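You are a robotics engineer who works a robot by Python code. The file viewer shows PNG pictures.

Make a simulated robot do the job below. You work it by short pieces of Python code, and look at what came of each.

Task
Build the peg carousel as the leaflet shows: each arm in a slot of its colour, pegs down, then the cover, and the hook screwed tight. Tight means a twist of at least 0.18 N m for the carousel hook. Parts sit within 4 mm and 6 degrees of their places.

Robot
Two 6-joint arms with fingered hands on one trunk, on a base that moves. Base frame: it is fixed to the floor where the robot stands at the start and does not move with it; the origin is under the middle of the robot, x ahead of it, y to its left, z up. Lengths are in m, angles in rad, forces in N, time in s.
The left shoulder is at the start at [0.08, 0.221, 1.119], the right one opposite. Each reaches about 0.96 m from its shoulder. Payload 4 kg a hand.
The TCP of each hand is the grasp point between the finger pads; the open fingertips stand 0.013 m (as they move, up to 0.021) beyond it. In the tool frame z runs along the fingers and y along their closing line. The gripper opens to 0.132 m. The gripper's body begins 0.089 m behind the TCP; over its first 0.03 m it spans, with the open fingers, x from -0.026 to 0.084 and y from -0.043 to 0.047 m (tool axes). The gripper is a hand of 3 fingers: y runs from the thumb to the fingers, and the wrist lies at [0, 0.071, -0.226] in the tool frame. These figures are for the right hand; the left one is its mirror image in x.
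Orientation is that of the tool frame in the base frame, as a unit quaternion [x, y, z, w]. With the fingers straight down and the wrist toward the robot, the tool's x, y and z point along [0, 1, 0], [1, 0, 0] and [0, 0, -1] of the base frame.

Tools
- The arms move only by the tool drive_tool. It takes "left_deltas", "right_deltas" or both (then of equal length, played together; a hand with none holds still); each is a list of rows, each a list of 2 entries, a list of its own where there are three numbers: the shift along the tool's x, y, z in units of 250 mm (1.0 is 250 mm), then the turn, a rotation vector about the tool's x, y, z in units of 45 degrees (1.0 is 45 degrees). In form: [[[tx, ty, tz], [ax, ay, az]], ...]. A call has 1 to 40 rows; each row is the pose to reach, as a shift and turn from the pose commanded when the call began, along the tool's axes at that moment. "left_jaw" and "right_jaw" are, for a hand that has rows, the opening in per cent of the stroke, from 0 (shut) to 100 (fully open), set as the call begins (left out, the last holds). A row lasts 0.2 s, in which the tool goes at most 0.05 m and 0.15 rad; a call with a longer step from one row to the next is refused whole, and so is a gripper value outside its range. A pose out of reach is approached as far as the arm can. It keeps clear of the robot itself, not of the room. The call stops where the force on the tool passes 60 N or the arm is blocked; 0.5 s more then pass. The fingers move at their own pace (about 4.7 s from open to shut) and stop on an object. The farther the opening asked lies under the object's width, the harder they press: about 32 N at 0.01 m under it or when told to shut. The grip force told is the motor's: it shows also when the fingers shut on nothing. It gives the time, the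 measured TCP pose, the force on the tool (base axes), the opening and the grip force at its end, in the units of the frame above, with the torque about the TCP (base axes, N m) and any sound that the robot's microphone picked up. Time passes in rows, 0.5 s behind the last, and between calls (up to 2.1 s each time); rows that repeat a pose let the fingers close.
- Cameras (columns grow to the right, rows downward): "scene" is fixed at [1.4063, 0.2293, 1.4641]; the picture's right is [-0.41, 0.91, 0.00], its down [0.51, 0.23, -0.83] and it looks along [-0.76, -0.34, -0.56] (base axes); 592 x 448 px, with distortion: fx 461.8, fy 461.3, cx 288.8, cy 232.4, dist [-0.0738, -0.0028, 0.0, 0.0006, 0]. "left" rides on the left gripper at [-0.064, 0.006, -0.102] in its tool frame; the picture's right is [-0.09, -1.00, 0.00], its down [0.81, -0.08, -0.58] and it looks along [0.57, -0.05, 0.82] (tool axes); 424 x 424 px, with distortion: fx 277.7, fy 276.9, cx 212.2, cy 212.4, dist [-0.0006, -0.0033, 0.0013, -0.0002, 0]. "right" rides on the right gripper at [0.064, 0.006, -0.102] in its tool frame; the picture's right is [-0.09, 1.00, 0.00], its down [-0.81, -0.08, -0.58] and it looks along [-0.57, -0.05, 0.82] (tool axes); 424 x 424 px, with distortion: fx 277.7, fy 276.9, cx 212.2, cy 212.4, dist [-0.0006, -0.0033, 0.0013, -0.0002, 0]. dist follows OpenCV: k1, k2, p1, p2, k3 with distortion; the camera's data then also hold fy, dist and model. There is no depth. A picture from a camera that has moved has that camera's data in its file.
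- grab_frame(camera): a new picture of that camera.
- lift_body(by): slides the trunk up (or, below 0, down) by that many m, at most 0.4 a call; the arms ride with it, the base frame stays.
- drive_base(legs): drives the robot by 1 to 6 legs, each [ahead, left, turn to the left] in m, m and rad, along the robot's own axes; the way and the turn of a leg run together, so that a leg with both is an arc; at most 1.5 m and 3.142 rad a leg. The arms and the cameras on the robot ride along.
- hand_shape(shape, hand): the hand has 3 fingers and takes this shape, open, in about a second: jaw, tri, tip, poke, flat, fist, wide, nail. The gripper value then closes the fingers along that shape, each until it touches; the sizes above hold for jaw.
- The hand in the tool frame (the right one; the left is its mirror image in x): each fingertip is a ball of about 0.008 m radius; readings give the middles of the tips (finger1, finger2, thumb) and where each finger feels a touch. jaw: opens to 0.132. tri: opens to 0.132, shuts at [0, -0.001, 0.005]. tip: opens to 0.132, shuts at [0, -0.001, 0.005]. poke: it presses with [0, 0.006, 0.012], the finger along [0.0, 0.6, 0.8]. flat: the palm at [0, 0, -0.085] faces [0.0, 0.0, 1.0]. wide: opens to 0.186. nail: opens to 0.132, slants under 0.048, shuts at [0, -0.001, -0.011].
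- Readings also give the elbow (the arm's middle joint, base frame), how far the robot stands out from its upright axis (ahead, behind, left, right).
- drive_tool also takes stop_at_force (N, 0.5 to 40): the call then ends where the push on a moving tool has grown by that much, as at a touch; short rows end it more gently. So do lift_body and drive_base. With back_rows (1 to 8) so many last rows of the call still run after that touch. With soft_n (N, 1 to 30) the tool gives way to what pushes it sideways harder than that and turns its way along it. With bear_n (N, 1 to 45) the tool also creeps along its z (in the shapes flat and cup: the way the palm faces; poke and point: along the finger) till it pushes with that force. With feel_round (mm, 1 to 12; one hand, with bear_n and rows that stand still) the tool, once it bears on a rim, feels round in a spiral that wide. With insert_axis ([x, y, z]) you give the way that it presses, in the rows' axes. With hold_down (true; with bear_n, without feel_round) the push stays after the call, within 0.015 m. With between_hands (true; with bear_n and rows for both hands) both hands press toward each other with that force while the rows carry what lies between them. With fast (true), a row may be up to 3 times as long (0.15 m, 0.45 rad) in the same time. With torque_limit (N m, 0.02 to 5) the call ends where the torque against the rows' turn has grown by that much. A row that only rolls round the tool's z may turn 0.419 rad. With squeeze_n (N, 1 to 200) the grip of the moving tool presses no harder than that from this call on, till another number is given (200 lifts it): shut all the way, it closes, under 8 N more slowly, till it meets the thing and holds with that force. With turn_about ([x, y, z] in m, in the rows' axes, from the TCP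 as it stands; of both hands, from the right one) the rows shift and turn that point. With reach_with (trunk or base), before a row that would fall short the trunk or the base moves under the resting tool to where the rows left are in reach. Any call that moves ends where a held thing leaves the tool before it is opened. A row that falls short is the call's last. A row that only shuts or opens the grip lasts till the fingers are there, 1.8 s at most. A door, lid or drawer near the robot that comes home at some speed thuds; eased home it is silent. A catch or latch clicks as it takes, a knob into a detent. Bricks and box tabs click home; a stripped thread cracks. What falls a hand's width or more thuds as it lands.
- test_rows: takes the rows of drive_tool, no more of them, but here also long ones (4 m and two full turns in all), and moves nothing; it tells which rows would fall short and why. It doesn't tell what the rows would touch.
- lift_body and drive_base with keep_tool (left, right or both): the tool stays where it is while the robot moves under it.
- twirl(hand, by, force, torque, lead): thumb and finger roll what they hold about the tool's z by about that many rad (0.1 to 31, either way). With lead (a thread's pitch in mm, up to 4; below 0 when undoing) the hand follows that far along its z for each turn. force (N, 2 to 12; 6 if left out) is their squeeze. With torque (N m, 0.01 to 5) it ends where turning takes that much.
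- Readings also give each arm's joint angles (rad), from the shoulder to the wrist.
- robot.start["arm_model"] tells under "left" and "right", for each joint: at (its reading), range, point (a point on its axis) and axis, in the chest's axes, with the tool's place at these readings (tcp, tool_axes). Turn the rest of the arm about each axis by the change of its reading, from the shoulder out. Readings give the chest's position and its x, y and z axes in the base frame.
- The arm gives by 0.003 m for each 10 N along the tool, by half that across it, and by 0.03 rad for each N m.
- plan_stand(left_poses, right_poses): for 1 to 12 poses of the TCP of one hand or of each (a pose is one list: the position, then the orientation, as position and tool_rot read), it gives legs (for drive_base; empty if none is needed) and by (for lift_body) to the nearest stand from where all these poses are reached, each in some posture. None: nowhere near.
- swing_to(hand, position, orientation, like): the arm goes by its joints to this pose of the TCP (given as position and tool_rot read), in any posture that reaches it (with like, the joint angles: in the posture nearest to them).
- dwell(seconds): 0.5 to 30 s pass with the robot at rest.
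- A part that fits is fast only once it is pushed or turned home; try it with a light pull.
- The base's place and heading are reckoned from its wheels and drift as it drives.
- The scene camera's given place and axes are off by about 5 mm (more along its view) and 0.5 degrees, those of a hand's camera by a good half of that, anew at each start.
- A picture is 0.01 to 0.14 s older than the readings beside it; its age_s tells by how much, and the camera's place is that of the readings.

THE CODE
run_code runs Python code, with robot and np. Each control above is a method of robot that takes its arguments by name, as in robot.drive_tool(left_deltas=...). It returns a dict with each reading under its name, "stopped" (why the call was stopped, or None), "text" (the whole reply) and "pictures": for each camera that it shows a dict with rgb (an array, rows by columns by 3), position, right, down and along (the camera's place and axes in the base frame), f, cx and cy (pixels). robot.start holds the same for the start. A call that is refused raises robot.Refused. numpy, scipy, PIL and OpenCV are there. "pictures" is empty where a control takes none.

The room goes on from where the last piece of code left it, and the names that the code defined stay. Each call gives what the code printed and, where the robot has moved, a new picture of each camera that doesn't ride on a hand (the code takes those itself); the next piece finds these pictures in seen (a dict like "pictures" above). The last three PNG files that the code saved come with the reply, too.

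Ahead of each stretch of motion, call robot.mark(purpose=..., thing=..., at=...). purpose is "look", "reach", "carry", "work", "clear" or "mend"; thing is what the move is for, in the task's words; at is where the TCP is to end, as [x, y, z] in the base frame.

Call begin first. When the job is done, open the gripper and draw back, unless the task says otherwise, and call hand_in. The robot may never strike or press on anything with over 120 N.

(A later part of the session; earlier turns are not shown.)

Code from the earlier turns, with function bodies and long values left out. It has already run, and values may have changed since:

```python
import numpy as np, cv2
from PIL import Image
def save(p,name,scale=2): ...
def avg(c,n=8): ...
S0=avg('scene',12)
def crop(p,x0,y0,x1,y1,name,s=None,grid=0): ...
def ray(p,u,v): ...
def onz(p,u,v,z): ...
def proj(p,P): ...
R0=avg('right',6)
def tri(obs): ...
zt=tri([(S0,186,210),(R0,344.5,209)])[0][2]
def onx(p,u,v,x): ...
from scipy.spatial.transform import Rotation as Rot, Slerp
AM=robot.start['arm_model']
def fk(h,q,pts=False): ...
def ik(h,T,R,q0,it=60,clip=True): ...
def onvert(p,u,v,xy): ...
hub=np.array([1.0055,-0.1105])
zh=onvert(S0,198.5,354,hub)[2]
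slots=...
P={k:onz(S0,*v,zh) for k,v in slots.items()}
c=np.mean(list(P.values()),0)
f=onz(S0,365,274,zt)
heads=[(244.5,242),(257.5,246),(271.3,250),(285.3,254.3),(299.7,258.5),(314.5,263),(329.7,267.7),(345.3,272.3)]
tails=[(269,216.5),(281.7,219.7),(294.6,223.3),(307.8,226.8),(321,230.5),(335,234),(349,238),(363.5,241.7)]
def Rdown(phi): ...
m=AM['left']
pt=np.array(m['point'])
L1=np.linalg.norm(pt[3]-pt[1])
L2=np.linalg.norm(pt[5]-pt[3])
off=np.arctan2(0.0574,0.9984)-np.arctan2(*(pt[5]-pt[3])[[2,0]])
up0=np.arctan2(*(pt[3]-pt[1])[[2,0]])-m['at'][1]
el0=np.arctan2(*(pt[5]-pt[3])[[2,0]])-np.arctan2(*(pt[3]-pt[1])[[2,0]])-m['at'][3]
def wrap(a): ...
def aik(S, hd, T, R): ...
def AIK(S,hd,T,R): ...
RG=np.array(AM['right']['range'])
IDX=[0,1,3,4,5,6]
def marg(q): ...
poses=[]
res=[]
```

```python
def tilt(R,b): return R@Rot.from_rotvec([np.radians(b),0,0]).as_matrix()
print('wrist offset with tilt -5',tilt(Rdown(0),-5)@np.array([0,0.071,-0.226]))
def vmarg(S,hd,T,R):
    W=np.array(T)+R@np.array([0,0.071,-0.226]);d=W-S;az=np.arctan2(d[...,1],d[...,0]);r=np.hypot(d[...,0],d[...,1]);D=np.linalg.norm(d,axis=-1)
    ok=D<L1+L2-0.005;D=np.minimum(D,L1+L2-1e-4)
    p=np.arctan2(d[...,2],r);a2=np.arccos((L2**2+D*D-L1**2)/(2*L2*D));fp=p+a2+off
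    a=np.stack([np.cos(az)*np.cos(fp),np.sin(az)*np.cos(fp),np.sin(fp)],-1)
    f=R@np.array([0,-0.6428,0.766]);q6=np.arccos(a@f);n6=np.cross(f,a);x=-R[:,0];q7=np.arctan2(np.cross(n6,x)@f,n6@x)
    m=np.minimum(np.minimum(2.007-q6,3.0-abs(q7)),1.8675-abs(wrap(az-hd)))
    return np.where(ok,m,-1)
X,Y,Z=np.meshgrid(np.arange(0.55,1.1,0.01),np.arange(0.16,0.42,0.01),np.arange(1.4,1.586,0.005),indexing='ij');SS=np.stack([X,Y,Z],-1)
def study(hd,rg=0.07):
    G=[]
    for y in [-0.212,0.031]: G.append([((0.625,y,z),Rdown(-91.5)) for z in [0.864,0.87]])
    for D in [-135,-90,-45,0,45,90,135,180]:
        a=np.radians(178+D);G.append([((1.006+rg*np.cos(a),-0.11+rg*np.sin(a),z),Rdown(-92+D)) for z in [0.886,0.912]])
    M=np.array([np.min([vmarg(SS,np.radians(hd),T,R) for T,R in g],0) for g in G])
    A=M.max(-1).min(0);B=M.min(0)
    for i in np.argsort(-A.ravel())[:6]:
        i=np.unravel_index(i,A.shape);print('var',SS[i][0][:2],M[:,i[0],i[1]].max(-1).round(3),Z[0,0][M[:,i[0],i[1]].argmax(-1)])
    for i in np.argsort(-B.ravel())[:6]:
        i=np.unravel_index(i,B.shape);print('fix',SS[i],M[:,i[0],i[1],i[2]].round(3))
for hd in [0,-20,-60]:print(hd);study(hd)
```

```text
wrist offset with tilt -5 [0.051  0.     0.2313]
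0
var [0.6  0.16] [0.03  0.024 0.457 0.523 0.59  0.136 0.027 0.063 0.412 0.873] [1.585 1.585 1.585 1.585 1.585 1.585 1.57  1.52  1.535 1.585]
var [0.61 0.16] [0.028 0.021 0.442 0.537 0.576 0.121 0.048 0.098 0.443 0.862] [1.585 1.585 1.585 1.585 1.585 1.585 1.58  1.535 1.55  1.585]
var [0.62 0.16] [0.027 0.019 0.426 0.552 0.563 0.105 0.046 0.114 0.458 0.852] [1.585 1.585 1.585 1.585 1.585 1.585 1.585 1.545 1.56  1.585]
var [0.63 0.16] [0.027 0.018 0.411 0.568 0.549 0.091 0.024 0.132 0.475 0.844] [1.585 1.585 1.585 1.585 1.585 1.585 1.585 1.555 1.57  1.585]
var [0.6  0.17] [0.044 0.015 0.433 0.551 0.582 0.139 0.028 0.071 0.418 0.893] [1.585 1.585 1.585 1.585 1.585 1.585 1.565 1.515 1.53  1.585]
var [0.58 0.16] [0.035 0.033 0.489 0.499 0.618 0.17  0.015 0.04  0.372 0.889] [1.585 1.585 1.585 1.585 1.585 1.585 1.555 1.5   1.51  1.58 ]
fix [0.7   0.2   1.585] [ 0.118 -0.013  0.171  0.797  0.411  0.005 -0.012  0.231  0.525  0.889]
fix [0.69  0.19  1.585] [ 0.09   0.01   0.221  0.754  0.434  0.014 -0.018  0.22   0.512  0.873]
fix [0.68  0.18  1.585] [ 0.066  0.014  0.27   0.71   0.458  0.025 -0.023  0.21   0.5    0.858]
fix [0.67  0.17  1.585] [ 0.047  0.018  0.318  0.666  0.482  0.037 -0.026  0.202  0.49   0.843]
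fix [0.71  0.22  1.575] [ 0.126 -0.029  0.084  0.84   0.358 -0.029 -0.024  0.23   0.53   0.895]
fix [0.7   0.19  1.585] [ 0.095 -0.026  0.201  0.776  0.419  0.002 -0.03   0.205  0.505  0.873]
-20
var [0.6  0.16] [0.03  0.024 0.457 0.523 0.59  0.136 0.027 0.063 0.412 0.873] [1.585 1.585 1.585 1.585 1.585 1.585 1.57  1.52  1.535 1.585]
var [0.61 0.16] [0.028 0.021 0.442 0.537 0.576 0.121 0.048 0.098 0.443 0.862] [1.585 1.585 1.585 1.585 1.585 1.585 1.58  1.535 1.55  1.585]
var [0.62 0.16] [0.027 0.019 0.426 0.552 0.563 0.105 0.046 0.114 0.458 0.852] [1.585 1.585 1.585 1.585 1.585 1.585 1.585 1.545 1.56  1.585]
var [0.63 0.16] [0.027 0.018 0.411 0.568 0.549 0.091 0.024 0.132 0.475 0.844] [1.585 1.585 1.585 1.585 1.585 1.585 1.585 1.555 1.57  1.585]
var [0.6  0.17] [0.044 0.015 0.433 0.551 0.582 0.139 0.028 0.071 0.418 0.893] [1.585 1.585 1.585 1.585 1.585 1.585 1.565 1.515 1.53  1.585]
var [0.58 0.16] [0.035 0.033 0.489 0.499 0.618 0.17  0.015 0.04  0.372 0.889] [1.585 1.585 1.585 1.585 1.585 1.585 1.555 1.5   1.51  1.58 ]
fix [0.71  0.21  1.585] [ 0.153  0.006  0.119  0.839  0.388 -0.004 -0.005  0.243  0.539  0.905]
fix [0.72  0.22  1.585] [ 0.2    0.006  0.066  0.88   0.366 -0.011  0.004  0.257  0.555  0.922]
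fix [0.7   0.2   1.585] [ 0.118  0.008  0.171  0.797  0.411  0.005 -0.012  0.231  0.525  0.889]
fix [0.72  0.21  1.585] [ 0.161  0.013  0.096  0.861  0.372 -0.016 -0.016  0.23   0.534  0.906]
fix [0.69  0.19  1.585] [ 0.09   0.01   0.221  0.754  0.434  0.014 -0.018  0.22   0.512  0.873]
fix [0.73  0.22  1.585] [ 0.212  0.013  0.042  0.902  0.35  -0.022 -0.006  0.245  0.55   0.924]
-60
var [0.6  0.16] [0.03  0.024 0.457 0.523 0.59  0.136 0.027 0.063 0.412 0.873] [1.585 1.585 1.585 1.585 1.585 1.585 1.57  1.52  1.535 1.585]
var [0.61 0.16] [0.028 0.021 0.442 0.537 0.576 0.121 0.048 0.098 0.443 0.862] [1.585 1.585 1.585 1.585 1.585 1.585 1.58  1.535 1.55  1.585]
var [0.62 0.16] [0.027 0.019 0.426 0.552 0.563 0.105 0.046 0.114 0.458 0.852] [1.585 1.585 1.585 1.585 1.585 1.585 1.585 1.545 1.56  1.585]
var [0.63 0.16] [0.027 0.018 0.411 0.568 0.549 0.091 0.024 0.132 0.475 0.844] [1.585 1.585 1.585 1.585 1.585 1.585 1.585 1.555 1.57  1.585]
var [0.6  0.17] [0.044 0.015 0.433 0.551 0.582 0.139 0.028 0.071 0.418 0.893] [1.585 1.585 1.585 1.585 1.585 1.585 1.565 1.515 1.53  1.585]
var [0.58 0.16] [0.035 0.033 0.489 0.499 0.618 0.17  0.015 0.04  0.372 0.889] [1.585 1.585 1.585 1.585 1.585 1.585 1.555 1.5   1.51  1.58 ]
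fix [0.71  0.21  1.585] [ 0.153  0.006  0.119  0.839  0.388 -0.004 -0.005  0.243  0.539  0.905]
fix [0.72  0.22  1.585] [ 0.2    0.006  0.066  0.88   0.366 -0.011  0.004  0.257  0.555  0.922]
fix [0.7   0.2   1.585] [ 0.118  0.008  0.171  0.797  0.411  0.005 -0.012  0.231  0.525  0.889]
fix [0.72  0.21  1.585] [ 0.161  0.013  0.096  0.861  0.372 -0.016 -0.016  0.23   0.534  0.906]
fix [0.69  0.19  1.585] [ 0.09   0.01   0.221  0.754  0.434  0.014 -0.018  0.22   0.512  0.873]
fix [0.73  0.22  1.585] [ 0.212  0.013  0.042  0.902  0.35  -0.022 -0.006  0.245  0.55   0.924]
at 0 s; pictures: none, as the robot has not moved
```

```python
def pose(r,h='right'): return np.array(r[h+'_position']),Rot.from_quat(r[h+'_tool_rot']).as_matrix()
def row(T0,R0_,T,R): return [list(map(float,R0_.T@(np.array(T)-T0)/0.25)),list(map(float,Rot.from_matrix(R0_.T@R).as_rotvec()/(np.pi/4)))]
q0=np.array(AM['left']['at']);Ta,Ra=fk('left',q0)
for q6 in [-1.95,-1.99,-2.005,-2.02,-2.04,-2.07,-2.12]:
    rows=[]
    for s in [.33,.66,1]:
        q=q0.copy();q[5]+=s*(q6-q0[5]);rows.append(row(Ta,Ra,*fk('left',q)))
    print(q6,robot.test_rows(left_deltas=rows)['text'])
for q4 in [0.6,0.5,0.4,0.3,0.22]:
    rows=[]
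    for s in [.33,.66,1]:
        q=q0.copy();q[3]+=s*(q4-q0[3]);rows.append(row(Ta,Ra,*fk('left',q)))
    print(q4,robot.test_rows(left_deltas=rows)['text'])
def pl(T,R): return list(map(float,T))+list(map(float,Rot.from_matrix(R).as_quat()))
ps=[pl((0.625,y,0.865),Rdown(-91.5)) for y in [-0.212,0.031]]+[pl((1.006+.07*np.cos(np.radians(178+D)),-0.11+.07*np.sin(np.radians(178+D)),0.89),Rdown(-92+D)) for D in range(-135,181,45)]
print(robot.plan_stand(right_poses=ps)['text'])
```

```text
-1.95 every row is in reach
left fingertips at the last pose, as now bent (base frame): [[0.767, 0.209, 0.607], [0.767, 0.233, 0.607], [0.628, 0.221, 0.554]]
-1.99 every row is in reach
left fingertips at the last pose, as now bent (base frame): [[0.759, 0.209, 0.604], [0.759, 0.233, 0.604], [0.618, 0.221, 0.556]]
-2.005 every row is in reach
left fingertips at the last pose, as now bent (base frame): [[0.756, 0.209, 0.603], [0.756, 0.233, 0.603], [0.614, 0.221, 0.557]]
-2.02 every row is in reach
left fingertips at the last pose, as now bent (base frame): [[0.752, 0.209, 0.602], [0.752, 0.233, 0.602], [0.61, 0.221, 0.558]]
-2.04 left hand would fall short: row 3 (row 3: joint 5 at its end (1 is at the shoulder); short by 0.005 m and 0.017 rad; the last pose is in reach with the trunk moved by 0.05 m; with reach_with the robot looks for a place from which the rows are in reach)
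left fingertips at the last pose, as now bent (base frame): [[0.748, 0.209, 0.6], [0.748, 0.233, 0.6], [0.604, 0.221, 0.56]]
-2.07 left hand would fall short: row 3 (row 3: joint 5 at its end (1 is at the shoulder); short by 0.012 m and 0.052 rad; the last pose is in reach with the trunk moved by 0.05 m; with reach_with the robot looks for a place from which the rows are in reach)
left fingertips at the last pose, as now bent (base frame): [[0.741, 0.209, 0.598], [0.741, 0.233, 0.598], [0.597, 0.221, 0.562]]
-2.12 left hand would fall short: row 3 (row 3: joint 5 at its end (1 is at the shoulder); short by 0.024 m and 0.105 rad; the last pose is in reach with the trunk moved by 0.05 m; with reach_with the robot looks for a place from which the rows are in reach)
left fingertips at the last pose, as now bent (base frame): [[0.73, 0.209, 0.596], [0.73, 0.233, 0.596], [0.584, 0.221, 0.567]]
0.6 every row is in reach
left fingertips at the last pose, as now bent (base frame): [[0.679, 0.209, 0.466], [0.679, 0.233, 0.466], [0.531, 0.221, 0.449]]
0.5 every row is in reach
left fingertips at the last pose, as now bent (base frame): [[0.64, 0.209, 0.434], [0.64, 0.233, 0.434], [0.491, 0.221, 0.432]]
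0.4 every row is in reach
left fingertips at the last pose, as now bent (base frame): [[0.598, 0.209, 0.406], [0.598, 0.233, 0.406], [0.45, 0.221, 0.419]]
0.3 every row is in reach
left fingertips at the last pose, as now bent (base frame): [[0.553, 0.209, 0.382], [0.553, 0.233, 0.382], [0.407, 0.221, 0.41]]
0.22 every row is in reach
left fingertips at the last pose, as now bent (base frame): [[0.516, 0.209, 0.366], [0.516, 0.233, 0.366], [0.372, 0.221, 0.405]]
legs: None
by: None
at 0 s; pictures: scene
```

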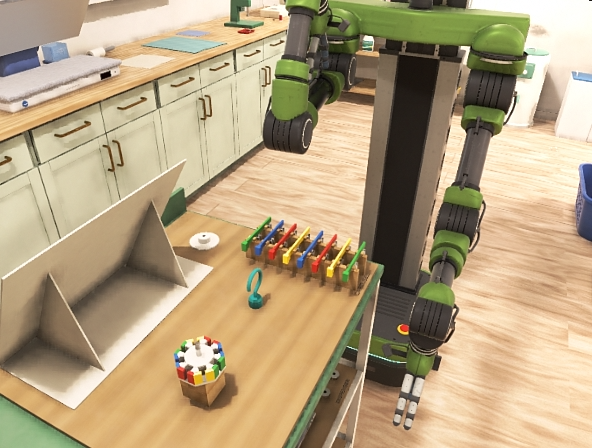

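```python
robot.mark(purpose='reach',thing='the carousel parts on the table',at=[0.91,0.16,1.56])
r=robot.lift_body(by=0.4);print(r['stopped'],r['chest position'],r['left_position'])
th=np.radians(-20);V=np.array([[np.sin(th),-(1-np.cos(th))],[1-np.cos(th),np.sin(th)]])/th
l2=np.linalg.solve(V,np.array([0.722-0.15,0.45-0.40]))
r=robot.drive_base(legs=[[0.15,0.40,0],[float(l2[0]),float(l2[1]),float(th)]]);print(r['text'])
```

```text
None [0.0059, 0.0003, 1.5186] [0.7276, 0.2216, 0.9867]
clock: 12.0
left_position: [1.4715, 0.3995, 0.9892]
left_tool_rot: [0.795, 0.554, 0.141, 0.203]
left_force: [-0.2, 0.0, -0.4]
left_torque: [0.05, -0.03, 0.0]
left_opening: 0.1318
left_grip_force: 0.1
left_shape: jaw
left_fingertips: [[-0.0117, 0.0747, 0.0052], [0.0121, 0.0738, 0.0049], [0.0004, -0.0746, 0.0043]]
left_joint angles: [0.0, 0.641, 0.0, 0.991, 0.0, -1.827, 0.0]
left_elbow: [1.103, 0.5339, 1.2398]
right_position: [0.897, 0.1584, 1.5605]
right_tool_rot: [0.82, 0.573, 0.0, 0.0]
right_force: [-0.2, -0.2, 0.9]
right_torque: [0.03, 0.02, -0.01]
right_opening: 0.1317
right_grip_force: 0.1
right_shape: jaw
right_fingertips: [[0.0122, 0.0742, 0.0049], [-0.0118, 0.0742, 0.0053], [0.0007, -0.0749, 0.0039]]
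right_joint angles: [-0.066, 1.321, 0.0, 2.269, -0.047, 1.997, 0.031]
right_elbow: [1.0699, 0.1032, 1.4631]
trunk travel left (down, up): [-0.771, 0.069]
robot x, y, heading: [0.712, 0.4422, -0.347]
stands out: [0.806, 0.29, 0.293, 0.297]
chest position: [0.7177, 0.4402, 1.5189]
chest axes: [[0.9389, -0.3442, -0.0024], [0.3442, 0.9389, -0.0001], [0.0022, -0.0008, 1.0]]
at 12 s; pictures: scene
```

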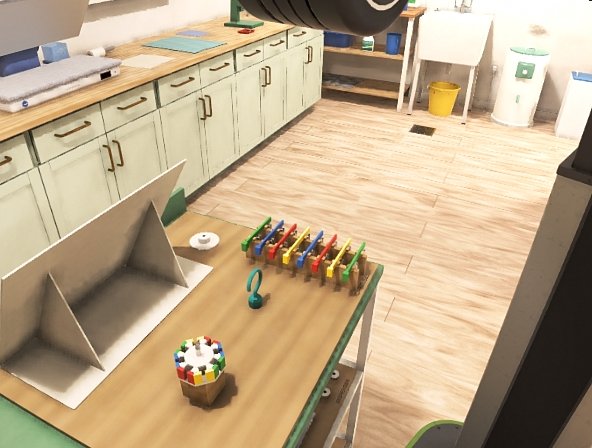

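```python
cur=r
Tq,Rq=pose(robot.start);CP=Rq.T@(R0['position']-Tq);CR=Rq.T@np.stack([R0['right'],R0['down'],R0['along']],1);print(CP,CR)
def chest(r): return np.array(r['chest position']),np.array(r['chest axes']).T
def FK(q,r=None):
    c,C=chest(r or cur);T,R=fk('right',q);return c+C@T,C@R
def IK(T,R,r=None,dz=0):
    c,C=chest(r or cur);return AIK(np.array(AM['right']['point'][1]),0,C.T@(np.array(T)-c-[0,0,dz]),C.T@R)
def camof(T,R):
    M=R@CR;return dict(R0,position=T+R@CP,right=M[:,0],down=M[:,1],along=M[:,2])
LC=np.array([[0.70,-0.47,0.805],[1.128,-0.48,0.805],[1.133,-0.326,1.07],[0.705,-0.317,1.07]])
ex=(LC[1]-LC[0])/0.428;ey=(LC[3]-LC[0])/0.306;nrm=np.cross(ex,ey)
def score(q):
    T,R=FK(q);M=R@CR;o=T+R@CP
    Pp=np.vstack([LC,(LC+np.roll(LC,1,0))/2]);A=np.vstack([Pp,LC+.01*ex,LC+.01*ey]);c=(A-o)@M
    if c[:,2].min()<0.05:return -100+c[:,2].min()
    uv=212+277*c[:,:2]/c[:,2:]
    s=np.mean([np.linalg.svd(np.stack([uv[8+i]-uv[i],uv[12+i]-uv[i]]))[1][1]/10 for i in range(2)])
    pen=0
    for u,v in uv[:8]:
        pen+=max(0,5-v)+max(0,v-410)+max(0,5-u)+max(0,u-419)+min(max(0,80-u),max(0,v-185))+min(max(0,u-355),max(0,v-130))
    cl=min((T+R@np.array([0,y,.01])-LC[0])@nrm for y in(-.08,.08))
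    return s-0.01*pen-10*max(0,0.08-cl)
from scipy.optimize import minimize
out=[]
for phi in [-200,-180,-150,-120,-30,0,30,60]:
    q=IK((0.88,-0.38,1.2),Rdown(phi))
    if q is None:continue
    lo=RG[IDX,0]+.05;hi=RG[IDX,1]-.05;lo[2]=0.5
    def full(x): z=np.zeros(7);z[IDX]=np.clip(x,lo,hi);return z
    o=minimize(lambda x:-score(full(x))+0.02*(x[5]-q[6])**2,q[IDX],method='Nelder-Mead',options=dict(maxfev=900))
    qq=full(o.x);T,R=FK(qq);out.append(qq);print(phi,round(score(qq),3),qq,T,R[:,2],proj(camof(T,R),LC).round().tolist())
```

```text
[ 0.0629  0.0061 -0.1023] [[-0.0934 -0.8153 -0.5714]
 [ 0.9956 -0.0768 -0.0531]
 [-0.0006 -0.5739  0.8189]]
-200 0.288 [ 1.1148  0.7268  0.      1.4789  0.4847 -1.5905  2.4333] [ 0.8296 -0.4315  1.2168] [-0.0053 -0.1089 -0.994 ] [[279.0, 6.0], [101.0, 172.0], [107.0, 321.0], [419.0, 131.0]]
-180 0.38 [ 0.9964  1.0331  0.      1.0895  0.6514 -1.9571  2.0731] [ 0.9055 -0.4174  1.276 ] [-0.0993  0.0421 -0.9942] [[302.0, 7.0], [43.0, 16.0], [7.0, 183.0], [355.0, 157.0]]
-150 0.417 [ 1.1926  1.1624  0.      0.8102  0.8632 -1.9571  1.9248] [ 0.8204 -0.4509  1.2873] [ 0.0815  0.1193 -0.9895] [[307.0, 7.0], [57.0, 8.0], [5.0, 165.0], [317.0, 175.0]]
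-120 0.326 [ 1.0346  1.1976  0.      0.5     0.8418 -1.9571  1.1721] [ 0.9424 -0.4466  1.2134] [ 0.2147 -0.0282 -0.9763] [[355.0, 184.0], [173.0, 11.0], [5.0, 104.0], [315.0, 343.0]]
-30 0.198 [ 1.0374  1.237   0.      0.5    -0.3465 -1.9292 -2.1768] [ 0.8327 -0.4023  1.2332] [ 0.2058  0.5274 -0.8244] [[12.0, 178.0], [229.0, 248.0], [355.0, 201.0], [13.0, 8.0]]
0 0.246 [ 1.0799  1.0742  0.      0.8411 -0.3729 -1.9571 -2.9519] [ 0.7496 -0.3767  1.2446] [-0.1492  0.644  -0.7504] [[5.0, 186.0], [145.0, 357.0], [284.0, 376.0], [141.0, 114.0]]
30 0.242 [ 1.0894  1.1434  0.      0.8116 -0.2991 -1.9571 -2.952 ] [ 0.758  -0.3906  1.2758] [-0.1035  0.6188 -0.7787] [[5.0, 153.0], [134.0, 323.0], [260.0, 341.0], [139.0, 90.0]]
60 0.271 [ 0.9585  1.1712  0.      0.5    -0.4817 -1.805  -2.7527] [ 0.8094 -0.38    1.2059] [-0.2395  0.6471 -0.7239] [[5.0, 186.0], [165.0, 377.0], [328.0, 389.0], [126.0, 63.0]]
at 12 s; pictures: none, as the robot has not moved
```

```python
qL=np.array([1.15,1.14,0,0.83,0.82,-1.93,1.95]);TL,RL=FK(qL);print(TL,proj(camof(TL,RL),LC))
robot.mark(purpose='look',thing='the leaflet',at=list(map(float,TL)))
try:
    cur=robot.swing_to(hand='right',position=list(map(float,TL)),orientation=list(map(float,Rot.from_matrix(RL).as_quat())),like=list(map(float,qL)))
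    print(cur['text'])
except robot.Refused as e:
    print('refused',e)
    qa=np.array(cur['right_joint angles'])
    for s in np.linspace(0,1,11):
        T,R=FK(qa+s*(qL-qa));print(round(s,1),T,R[:,2])
```

```text
[ 0.8424 -0.448   1.2756] [[312.1153   3.5887]
 [ 54.1033   9.0726]
 [  6.3377 173.5455]
 [331.7594 175.1881]]
refused it found no way there; nothing moved
0.0 [0.8953 0.1581 1.5624] [ 0.0025 -0.0003 -1.    ]
0.1 [0.824  0.1277 1.6429] [-0.5482  0.0497 -0.8348]
0.2 [0.8011 0.079  1.7646] [-0.9151  0.1021 -0.39  ]
0.3 [ 0.8374 -0.0076  1.8854] [-0.9845  0.054   0.1673]
0.4 [ 0.9164 -0.1392  1.9577] [-0.7752 -0.1588  0.6116]
0.5 [ 1.0025 -0.3001  1.9478] [-0.4191 -0.5015  0.7569]
0.6 [ 1.0591 -0.4541  1.8495] [-0.082  -0.8368  0.5414]
0.7 [ 1.0648 -0.5595  1.6878] [ 0.1232 -0.9908  0.0565]
0.8 [ 1.0199 -0.589   1.5088] [ 0.1771 -0.8506 -0.4951]
0.9 [ 0.9398 -0.5428  1.3608] [ 0.1315 -0.4332 -0.8917]
1.0 [ 0.8424 -0.448   1.2756] [ 0.0488  0.1189 -0.9917]
at 12 s; pictures: scene
```

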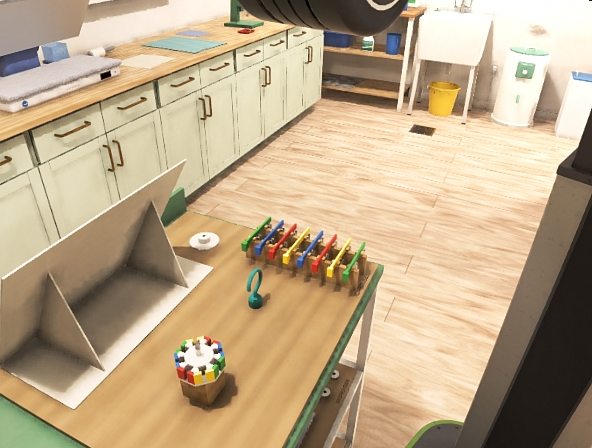

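```python
def resample(Ps,dl=0.047,da=0.143):
    # Ps dense list of poses -> evenly spaced poses within the row limits
    c=[0]
    for (a,A),(b,B) in zip(Ps[:-1],Ps[1:]):
        c.append(c[-1]+max(np.linalg.norm(b-a)/dl,np.linalg.norm(Rot.from_matrix(A.T@B).as_rotvec())/da,1e-6))
    c=np.array(c);n=int(np.ceil(c[-1]));s=np.linspace(0,c[-1],n+1)[1:]
    Ts=np.array([p[0] for p in Ps]);sl=Slerp(c,Rot.from_matrix([p[1] for p in Ps]))
    return [(np.array([np.interp(x,c,Ts[:,k]) for k in range(3)]),sl(min(x,c[-1])).as_matrix()) for x in s],c[-1]
qa=np.array(cur['right_joint angles'])
def path(x,n=25):
    b=np.zeros(7);b[IDX]=x
    return [qa+s*(qL-qa)+4*s*(1-s)*b for s in np.linspace(0,1,n)]
def cost(x):
    Q=path(x,15);return resample([FK(q) for q in Q])[1]+3*np.sum(np.square(x))+100*sum(np.maximum(0,np.maximum(RG[:,0]-q,q-RG[:,1])).sum() for q in Q)
print(cost(np.zeros(6)))
o=minimize(cost,np.zeros(6),method='Powell',options=dict(maxfev=300));print(o.x,o.fun)
Q=path(o.x,120);Ps,n=resample([FK(q) for q in Q]);print(n)
for q in Q[::12]:print(q,FK(q)[0])
Ta,Ra=FK(qa)
rows=[row(Ta,Ra,*p) for p in Ps]
print(len(rows),robot.test_rows(right_deltas=rows[:40])['text'])
```

```text
40.655097431733964
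[-0.0836 -0.3065 -0.1212  0.6911  0.5755  0.1535] 37.27874493747584
34.50935864392424
[-0.066  1.321  0.     2.269 -0.047  1.997  0.031] [0.8953 0.1581 1.5624]
[0.0263 1.1916 0.     2.08   0.2911 1.8097 0.2802] [0.8687 0.0599 1.6017]
[0.1254 1.0871 0.     1.9008 0.573  1.5756 0.5169] [ 0.8817 -0.0559  1.656 ]
[0.2313 1.0075 0.     1.7314 0.7986 1.2947 0.7411] [ 0.9319 -0.1848  1.6917]
[0.344  0.9529 0.     1.5719 0.968  0.967  0.9529] [ 1.0023 -0.3143  1.6896]
[0.4635 0.9232 0.     1.4223 1.0812 0.5924 1.1521] [ 1.0727 -0.4281  1.6471]
[0.5898 0.9185 0.     1.2825 1.1382 0.1711 1.3388] [ 1.1257 -0.5118  1.5727]
[ 0.7229  0.9387  0.      1.1526  1.139  -0.2971  1.5131] [ 1.1442 -0.5564  1.4779]
[ 0.8628  0.9838  0.      1.0326  1.0835 -0.8121  1.6749] [ 1.1087 -0.5588  1.3771]
[ 1.0095  1.0539  0.      0.9224  0.9718 -1.3739  1.8241] [ 1.0019 -0.5193  1.2956]
35 right hand would fall short: row 27 (row 27: joint 6 at its end (1 is at the shoulder); short by 0.029 m and 5.707 rad; another posture of the arm reaches the last pose; with reach_with the robot looks for a place from which the rows are in reach)
right fingertips at the last pose, as now bent (base frame): [[0.771, -0.463, 1.264], [0.77, -0.44, 1.267], [0.919, -0.444, 1.274]]
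at 12 s; pictures: scene
```

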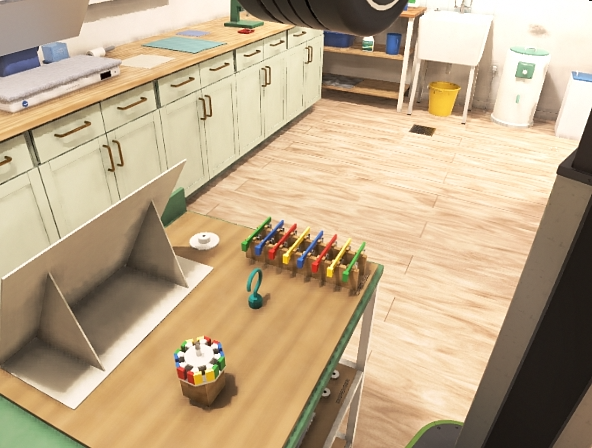

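```python
Q1=[q for q in Q if q[5]>0.25]
Ps,n=resample([FK(q) for q in Q1]);rows=[row(Ta,Ra,*p) for p in Ps]
t=robot.test_rows(right_deltas=rows)['text'];print(len(rows),t)
A=FK(Q1[-1])[0];u=(TL-A)/np.linalg.norm(TL-A)
dev=[np.linalg.norm(np.cross(FK(Q1[-1]+s*(qL-Q1[-1]))[0]-A,u)) for s in np.linspace(0,1,11)];print(np.round(dev,3))
if t.startswith('every') and max(dev)<0.19:
    cur=robot.drive_tool(right_deltas=rows);print(cur['stopped'],cur['right_joint angles'],Q1[-1],cur['pictures'].keys())
    cur=robot.swing_to(hand='right',position=list(map(float,TL)),orientation=list(map(float,Rot.from_matrix(RL).as_quat())),like=list(map(float,qL)))
    print(cur['text'])
    LF=avg('right',10);crop(LF,0,0,424,424,'a.png',s=2);crop(LF,0,0,360,220,'b.png',s=4)
```

```text
20 every row is in reach
right fingertips at the last pose, as now bent (base frame): [[1.081, -0.507, 1.527], [1.103, -0.508, 1.518], [1.144, -0.491, 1.661]]
[0.    0.033 0.066 0.096 0.119 0.132 0.134 0.122 0.095 0.054 0.   ]
None [0.555, 0.918, 0.0, 1.325, 1.166, 0.281, 1.253] [0.5576 0.9173 0.     1.3166 1.1292 0.2808 1.2933] dict_keys([])
clock: 21.6
left_position: [1.4715, 0.399, 0.9874]
left_tool_rot: [0.795, 0.554, 0.142, 0.202]
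left_force: [0.7, 0.6, -0.5]
left_torque: [-0.01, 0.01, -0.01]
left_opening: 0.1318
left_grip_force: 0.0
left_shape: jaw
left_fingertips: [[-0.0117, 0.0747, 0.0052], [0.0121, 0.0738, 0.0049], [0.0004, -0.0746, 0.0043]]
left_joint angles: [0.002, 0.642, 0.0, 0.984, 0.0, -1.824, -0.002]
left_elbow: [1.1022, 0.5356, 1.2405]
right_position: [0.8423, -0.4475, 1.2767]
right_tool_rot: [0.725, -0.685, -0.021, -0.061]
right_force: [-0.2, 0.0, -0.4]
right_torque: [0.04, -0.02, 0.0]
right_opening: 0.1317
right_grip_force: 0.1
right_shape: jaw
right_fingertips: [[0.0122, 0.0742, 0.0049], [-0.0118, 0.0742, 0.0053], [0.0007, -0.0749, 0.0039]]
right_joint angles: [1.154, 1.133, 0.0, 0.859, 0.833, -1.944, 1.96]
right_elbow: [0.737, -0.1447, 1.3942]
trunk travel left (down, up): [-0.771, 0.069]
robot x, y, heading: [0.712, 0.4422, -0.347]
stands out: [0.806, 0.29, 0.29, 0.913]
chest position: [0.7165, 0.4388, 1.5188]
chest axes: [[0.9389, -0.3442, -0.0029], [0.3442, 0.9389, 0.0018], [0.0021, -0.0027, 1.0]]
at 22 s; pictures: scene, a.png, b.png
```

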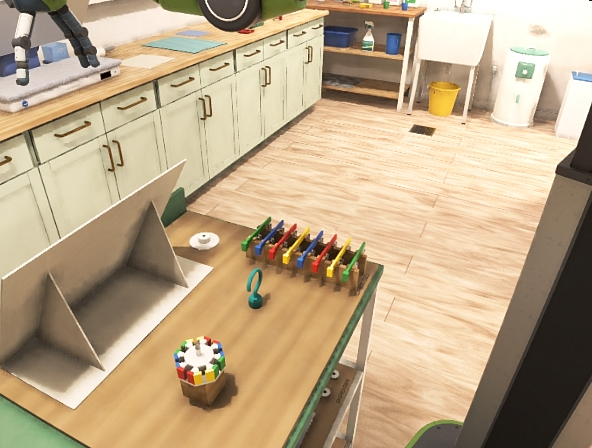

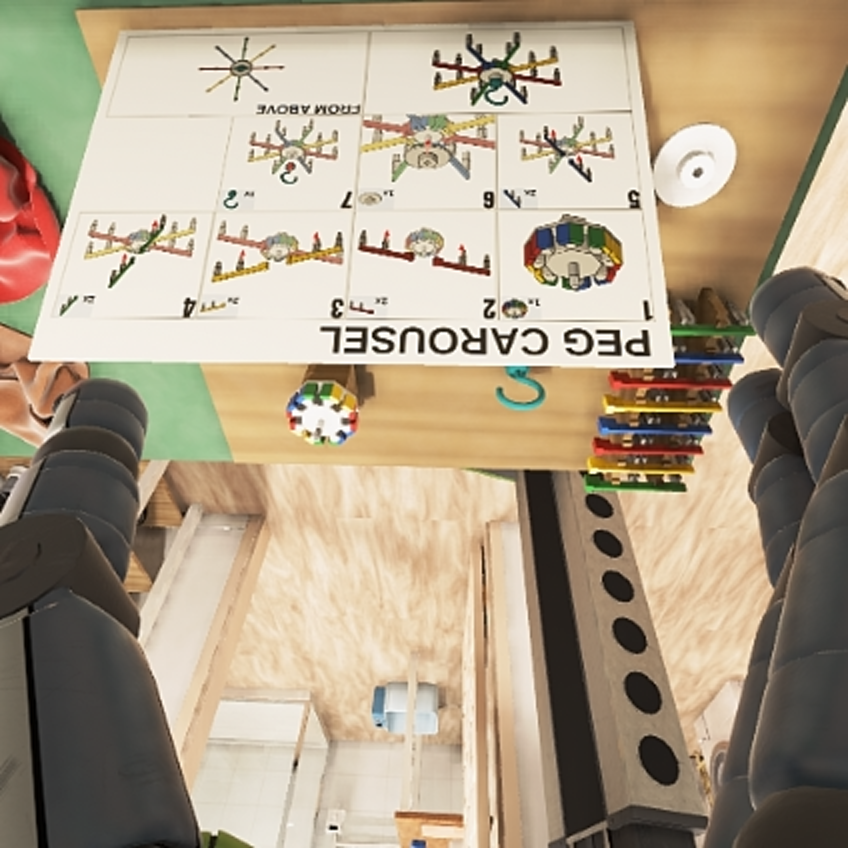

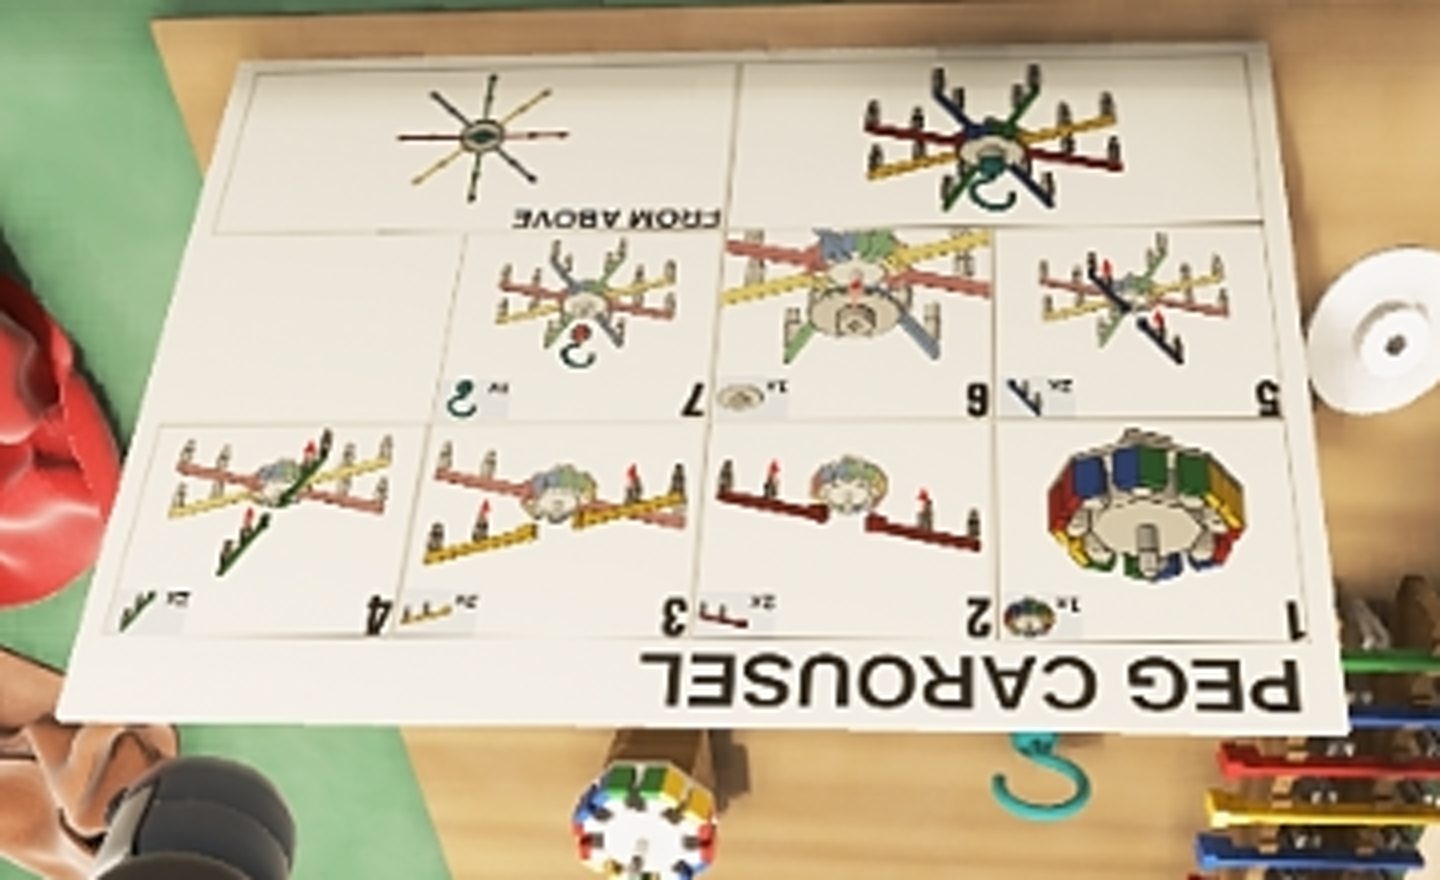

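```python
src=np.float32([[1350,735],[55,720],[240,62],[1266,42]])/4-0.5
H=cv2.getPerspectiveTransform(src,np.float32([[0,0],[1500,0],[1500,1070],[0,1070]]))
Image.fromarray(cv2.warpPerspective(LF['rgb'],H,(1500,1070),flags=cv2.INTER_CUBIC)).save('a.png')
crop(LF,240,130,390,255,'b.png',grid=10)
crop(LF,135,178,190,230,'c.png',grid=5)
print(LF['position'])
```

```text
[ 0.8339 -0.5237  1.3691]
at 22 s; pictures: a.png, b.png, c.png
```

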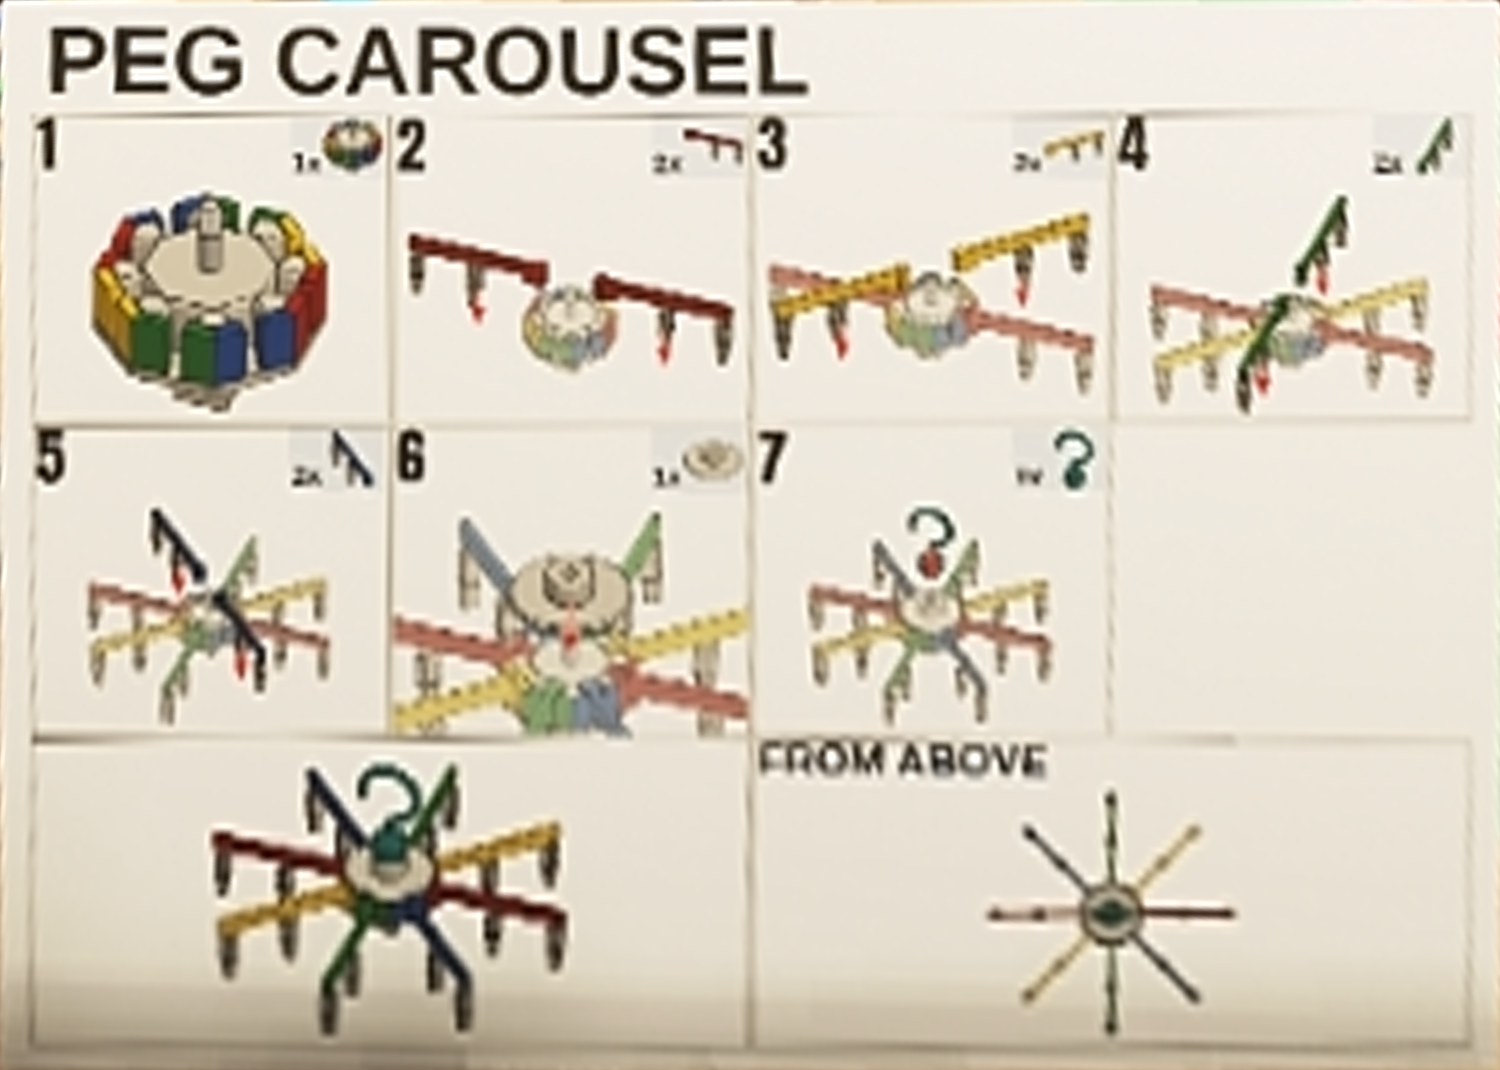

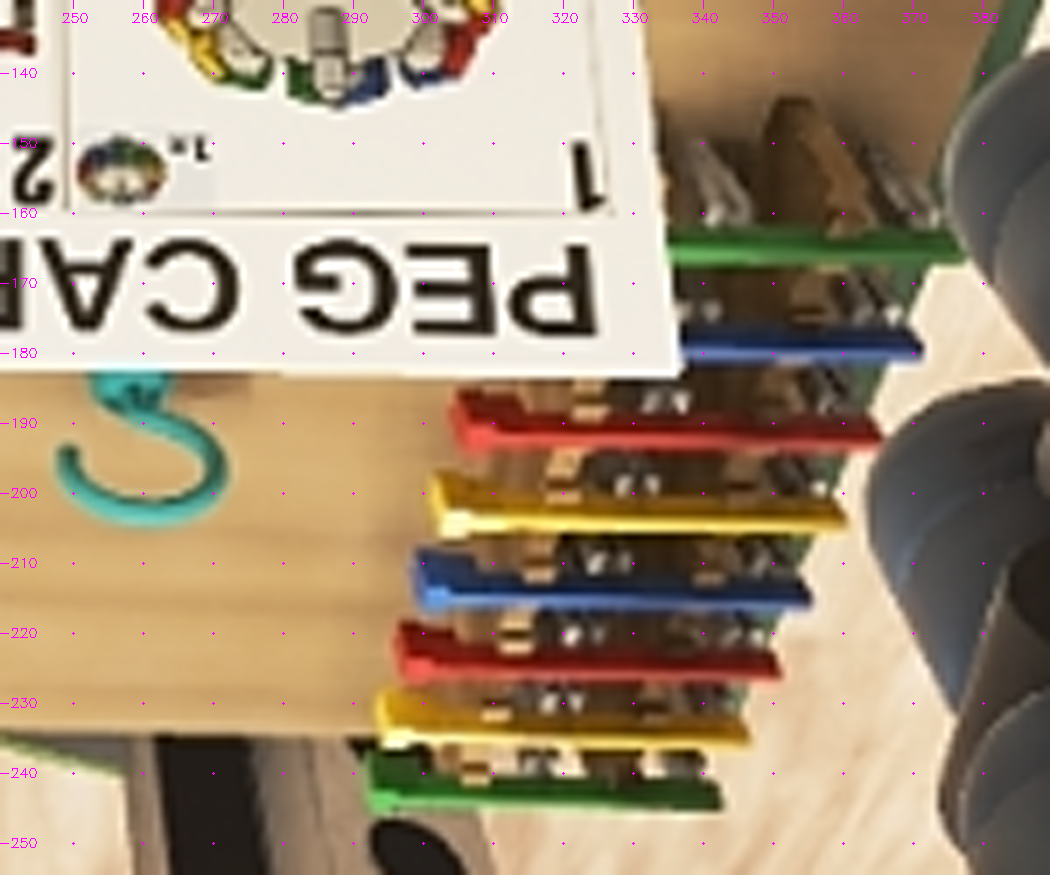

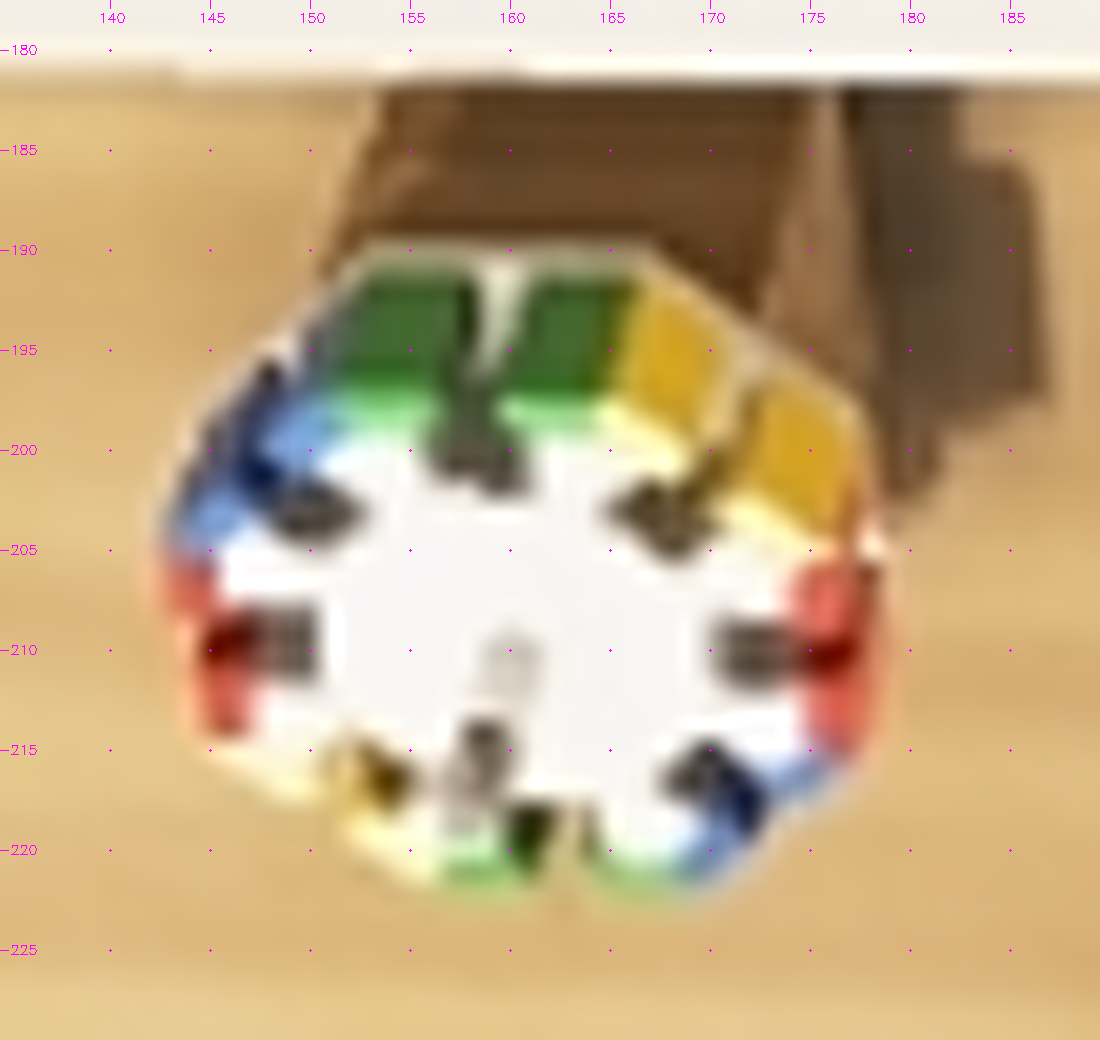

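```python
LFr=cur
sl2=dict(y1=(151.3,219),g1=(162.8,221),b1=(172.7,218.3),r1=(176.3,210),y2=(170,200.8),g2=(158,198),b2=(147.2,201),r2=(144.7,209.5))
for k in sl2: print(k,onz(LF,*sl2[k],zh)-P[k],tri([(S0,*slots[k]),(LF,*sl2[k])]))
h2={2:(307,192),3:(304.5,204.3),4:(301.7,215),5:(299.2,225),6:(296.6,234.7),7:(294.2,244)}
t2={1:(371.5,180.3),2:(366,192.7),3:(360.5,204.5),4:(355.5,215.3),5:(351,225.5),6:(346.5,235.3),7:(342.5,244.5)}
for i in h2: print(i,onz(LF,*h2[i],.865),onz(LF,*h2[i],.865)-onz(S0,*heads[i],.865),tri([(S0,*heads[i]),(LF,*h2[i])]),onz(LF,*t2[i],.865))
print('cover',tri([(S0,203.5,235.3),(LF,348.3,85.8)]))
print('leaflet',tri([(S0,185,159),(LF,337,183)]),tri([(S0,2,278),(LF,13.5,179.5)]))
S1=avg('scene',6)
T,R=pose(cur);print(proj(S1,T+np.array(cur['right_fingertips'])@R.T))
crop(S1,0,0,120,100,'a.png',grid=10)
```

```text
y1 [-0.0117  0.013  -0.    ] (array([ 1.0257, -0.0797,  0.8934]), [0.0083, 0.0083])
g1 [-0.0151  0.0087  0.    ] (array([ 0.9998, -0.0707,  0.8904]), [0.0084, 0.0084])
b1 [-0.0143  0.0098  0.    ] (array([ 0.9741, -0.0807,  0.8913]), [0.0083, 0.0083])
r1 [-0.0133  0.0075  0.    ] (array([ 0.9616, -0.1058,  0.8907]), [0.0073, 0.0073])
y2 [-0.0124  0.0059  0.    ] (array([ 0.9722, -0.1323,  0.8902]), [0.0066, 0.0066])
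g2 [-0.0115  0.0084  0.    ] (array([ 0.9982, -0.1417,  0.8915]), [0.007, 0.007])
b2 [-0.0105  0.0075  0.    ] (array([ 1.0242, -0.1323,  0.8914]), [0.0064, 0.0064])
r2 [-0.0103  0.008   0.    ] (array([ 1.0351, -0.1068,  0.8916]), [0.0064, 0.0064])
2 [ 0.659  -0.1325  0.865 ] [-0.0077  0.0114  0.    ] (array([ 0.6652, -0.1407,  0.8696]), [0.0051, 0.0051]) [ 0.5295 -0.1305  0.865 ]
3 [ 0.658  -0.0961  0.865 ] [-0.0106  0.013   0.    ] (array([ 0.6652, -0.106 ,  0.8696]), [0.0064, 0.0064]) [ 0.5307 -0.0959  0.865 ]
4 [ 0.6585 -0.0621  0.865 ] [-0.0113  0.0124  0.    ] (array([ 0.6655, -0.0718,  0.8689]), [0.0064, 0.0064]) [ 0.5319 -0.0619  0.865 ]
5 [ 0.6588 -0.0281  0.865 ] [-0.0129  0.0115  0.    ] (array([ 0.6655, -0.0375,  0.8677]), [0.0066, 0.0066]) [ 0.5325 -0.0275  0.865 ]
6 [0.6595 0.0072 0.865 ] [-0.0142  0.0117  0.    ] (array([ 0.6663, -0.0026,  0.8672]), [0.007, 0.007]) [0.5336 0.0079 0.865 ]
7 [0.6599 0.0434 0.865 ] [-0.0151  0.013   0.    ] (array([0.6672, 0.0324, 0.8673]), [0.0074, 0.0074]) [0.5341 0.0434 0.865 ]
cover (array([ 0.6206, -0.3509,  0.8229]), [0.0054, 0.0054])
leaflet (array([ 0.7018, -0.3135,  1.0727]), [0.0061, 0.0061]) (array([ 1.1313, -0.3179,  1.0725]), [0.0049, 0.0049])
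[[87.2094 61.7686]
 [97.1071 61.2745]
 [26.6131 77.6184]]
at 22 s; pictures: a.png
```

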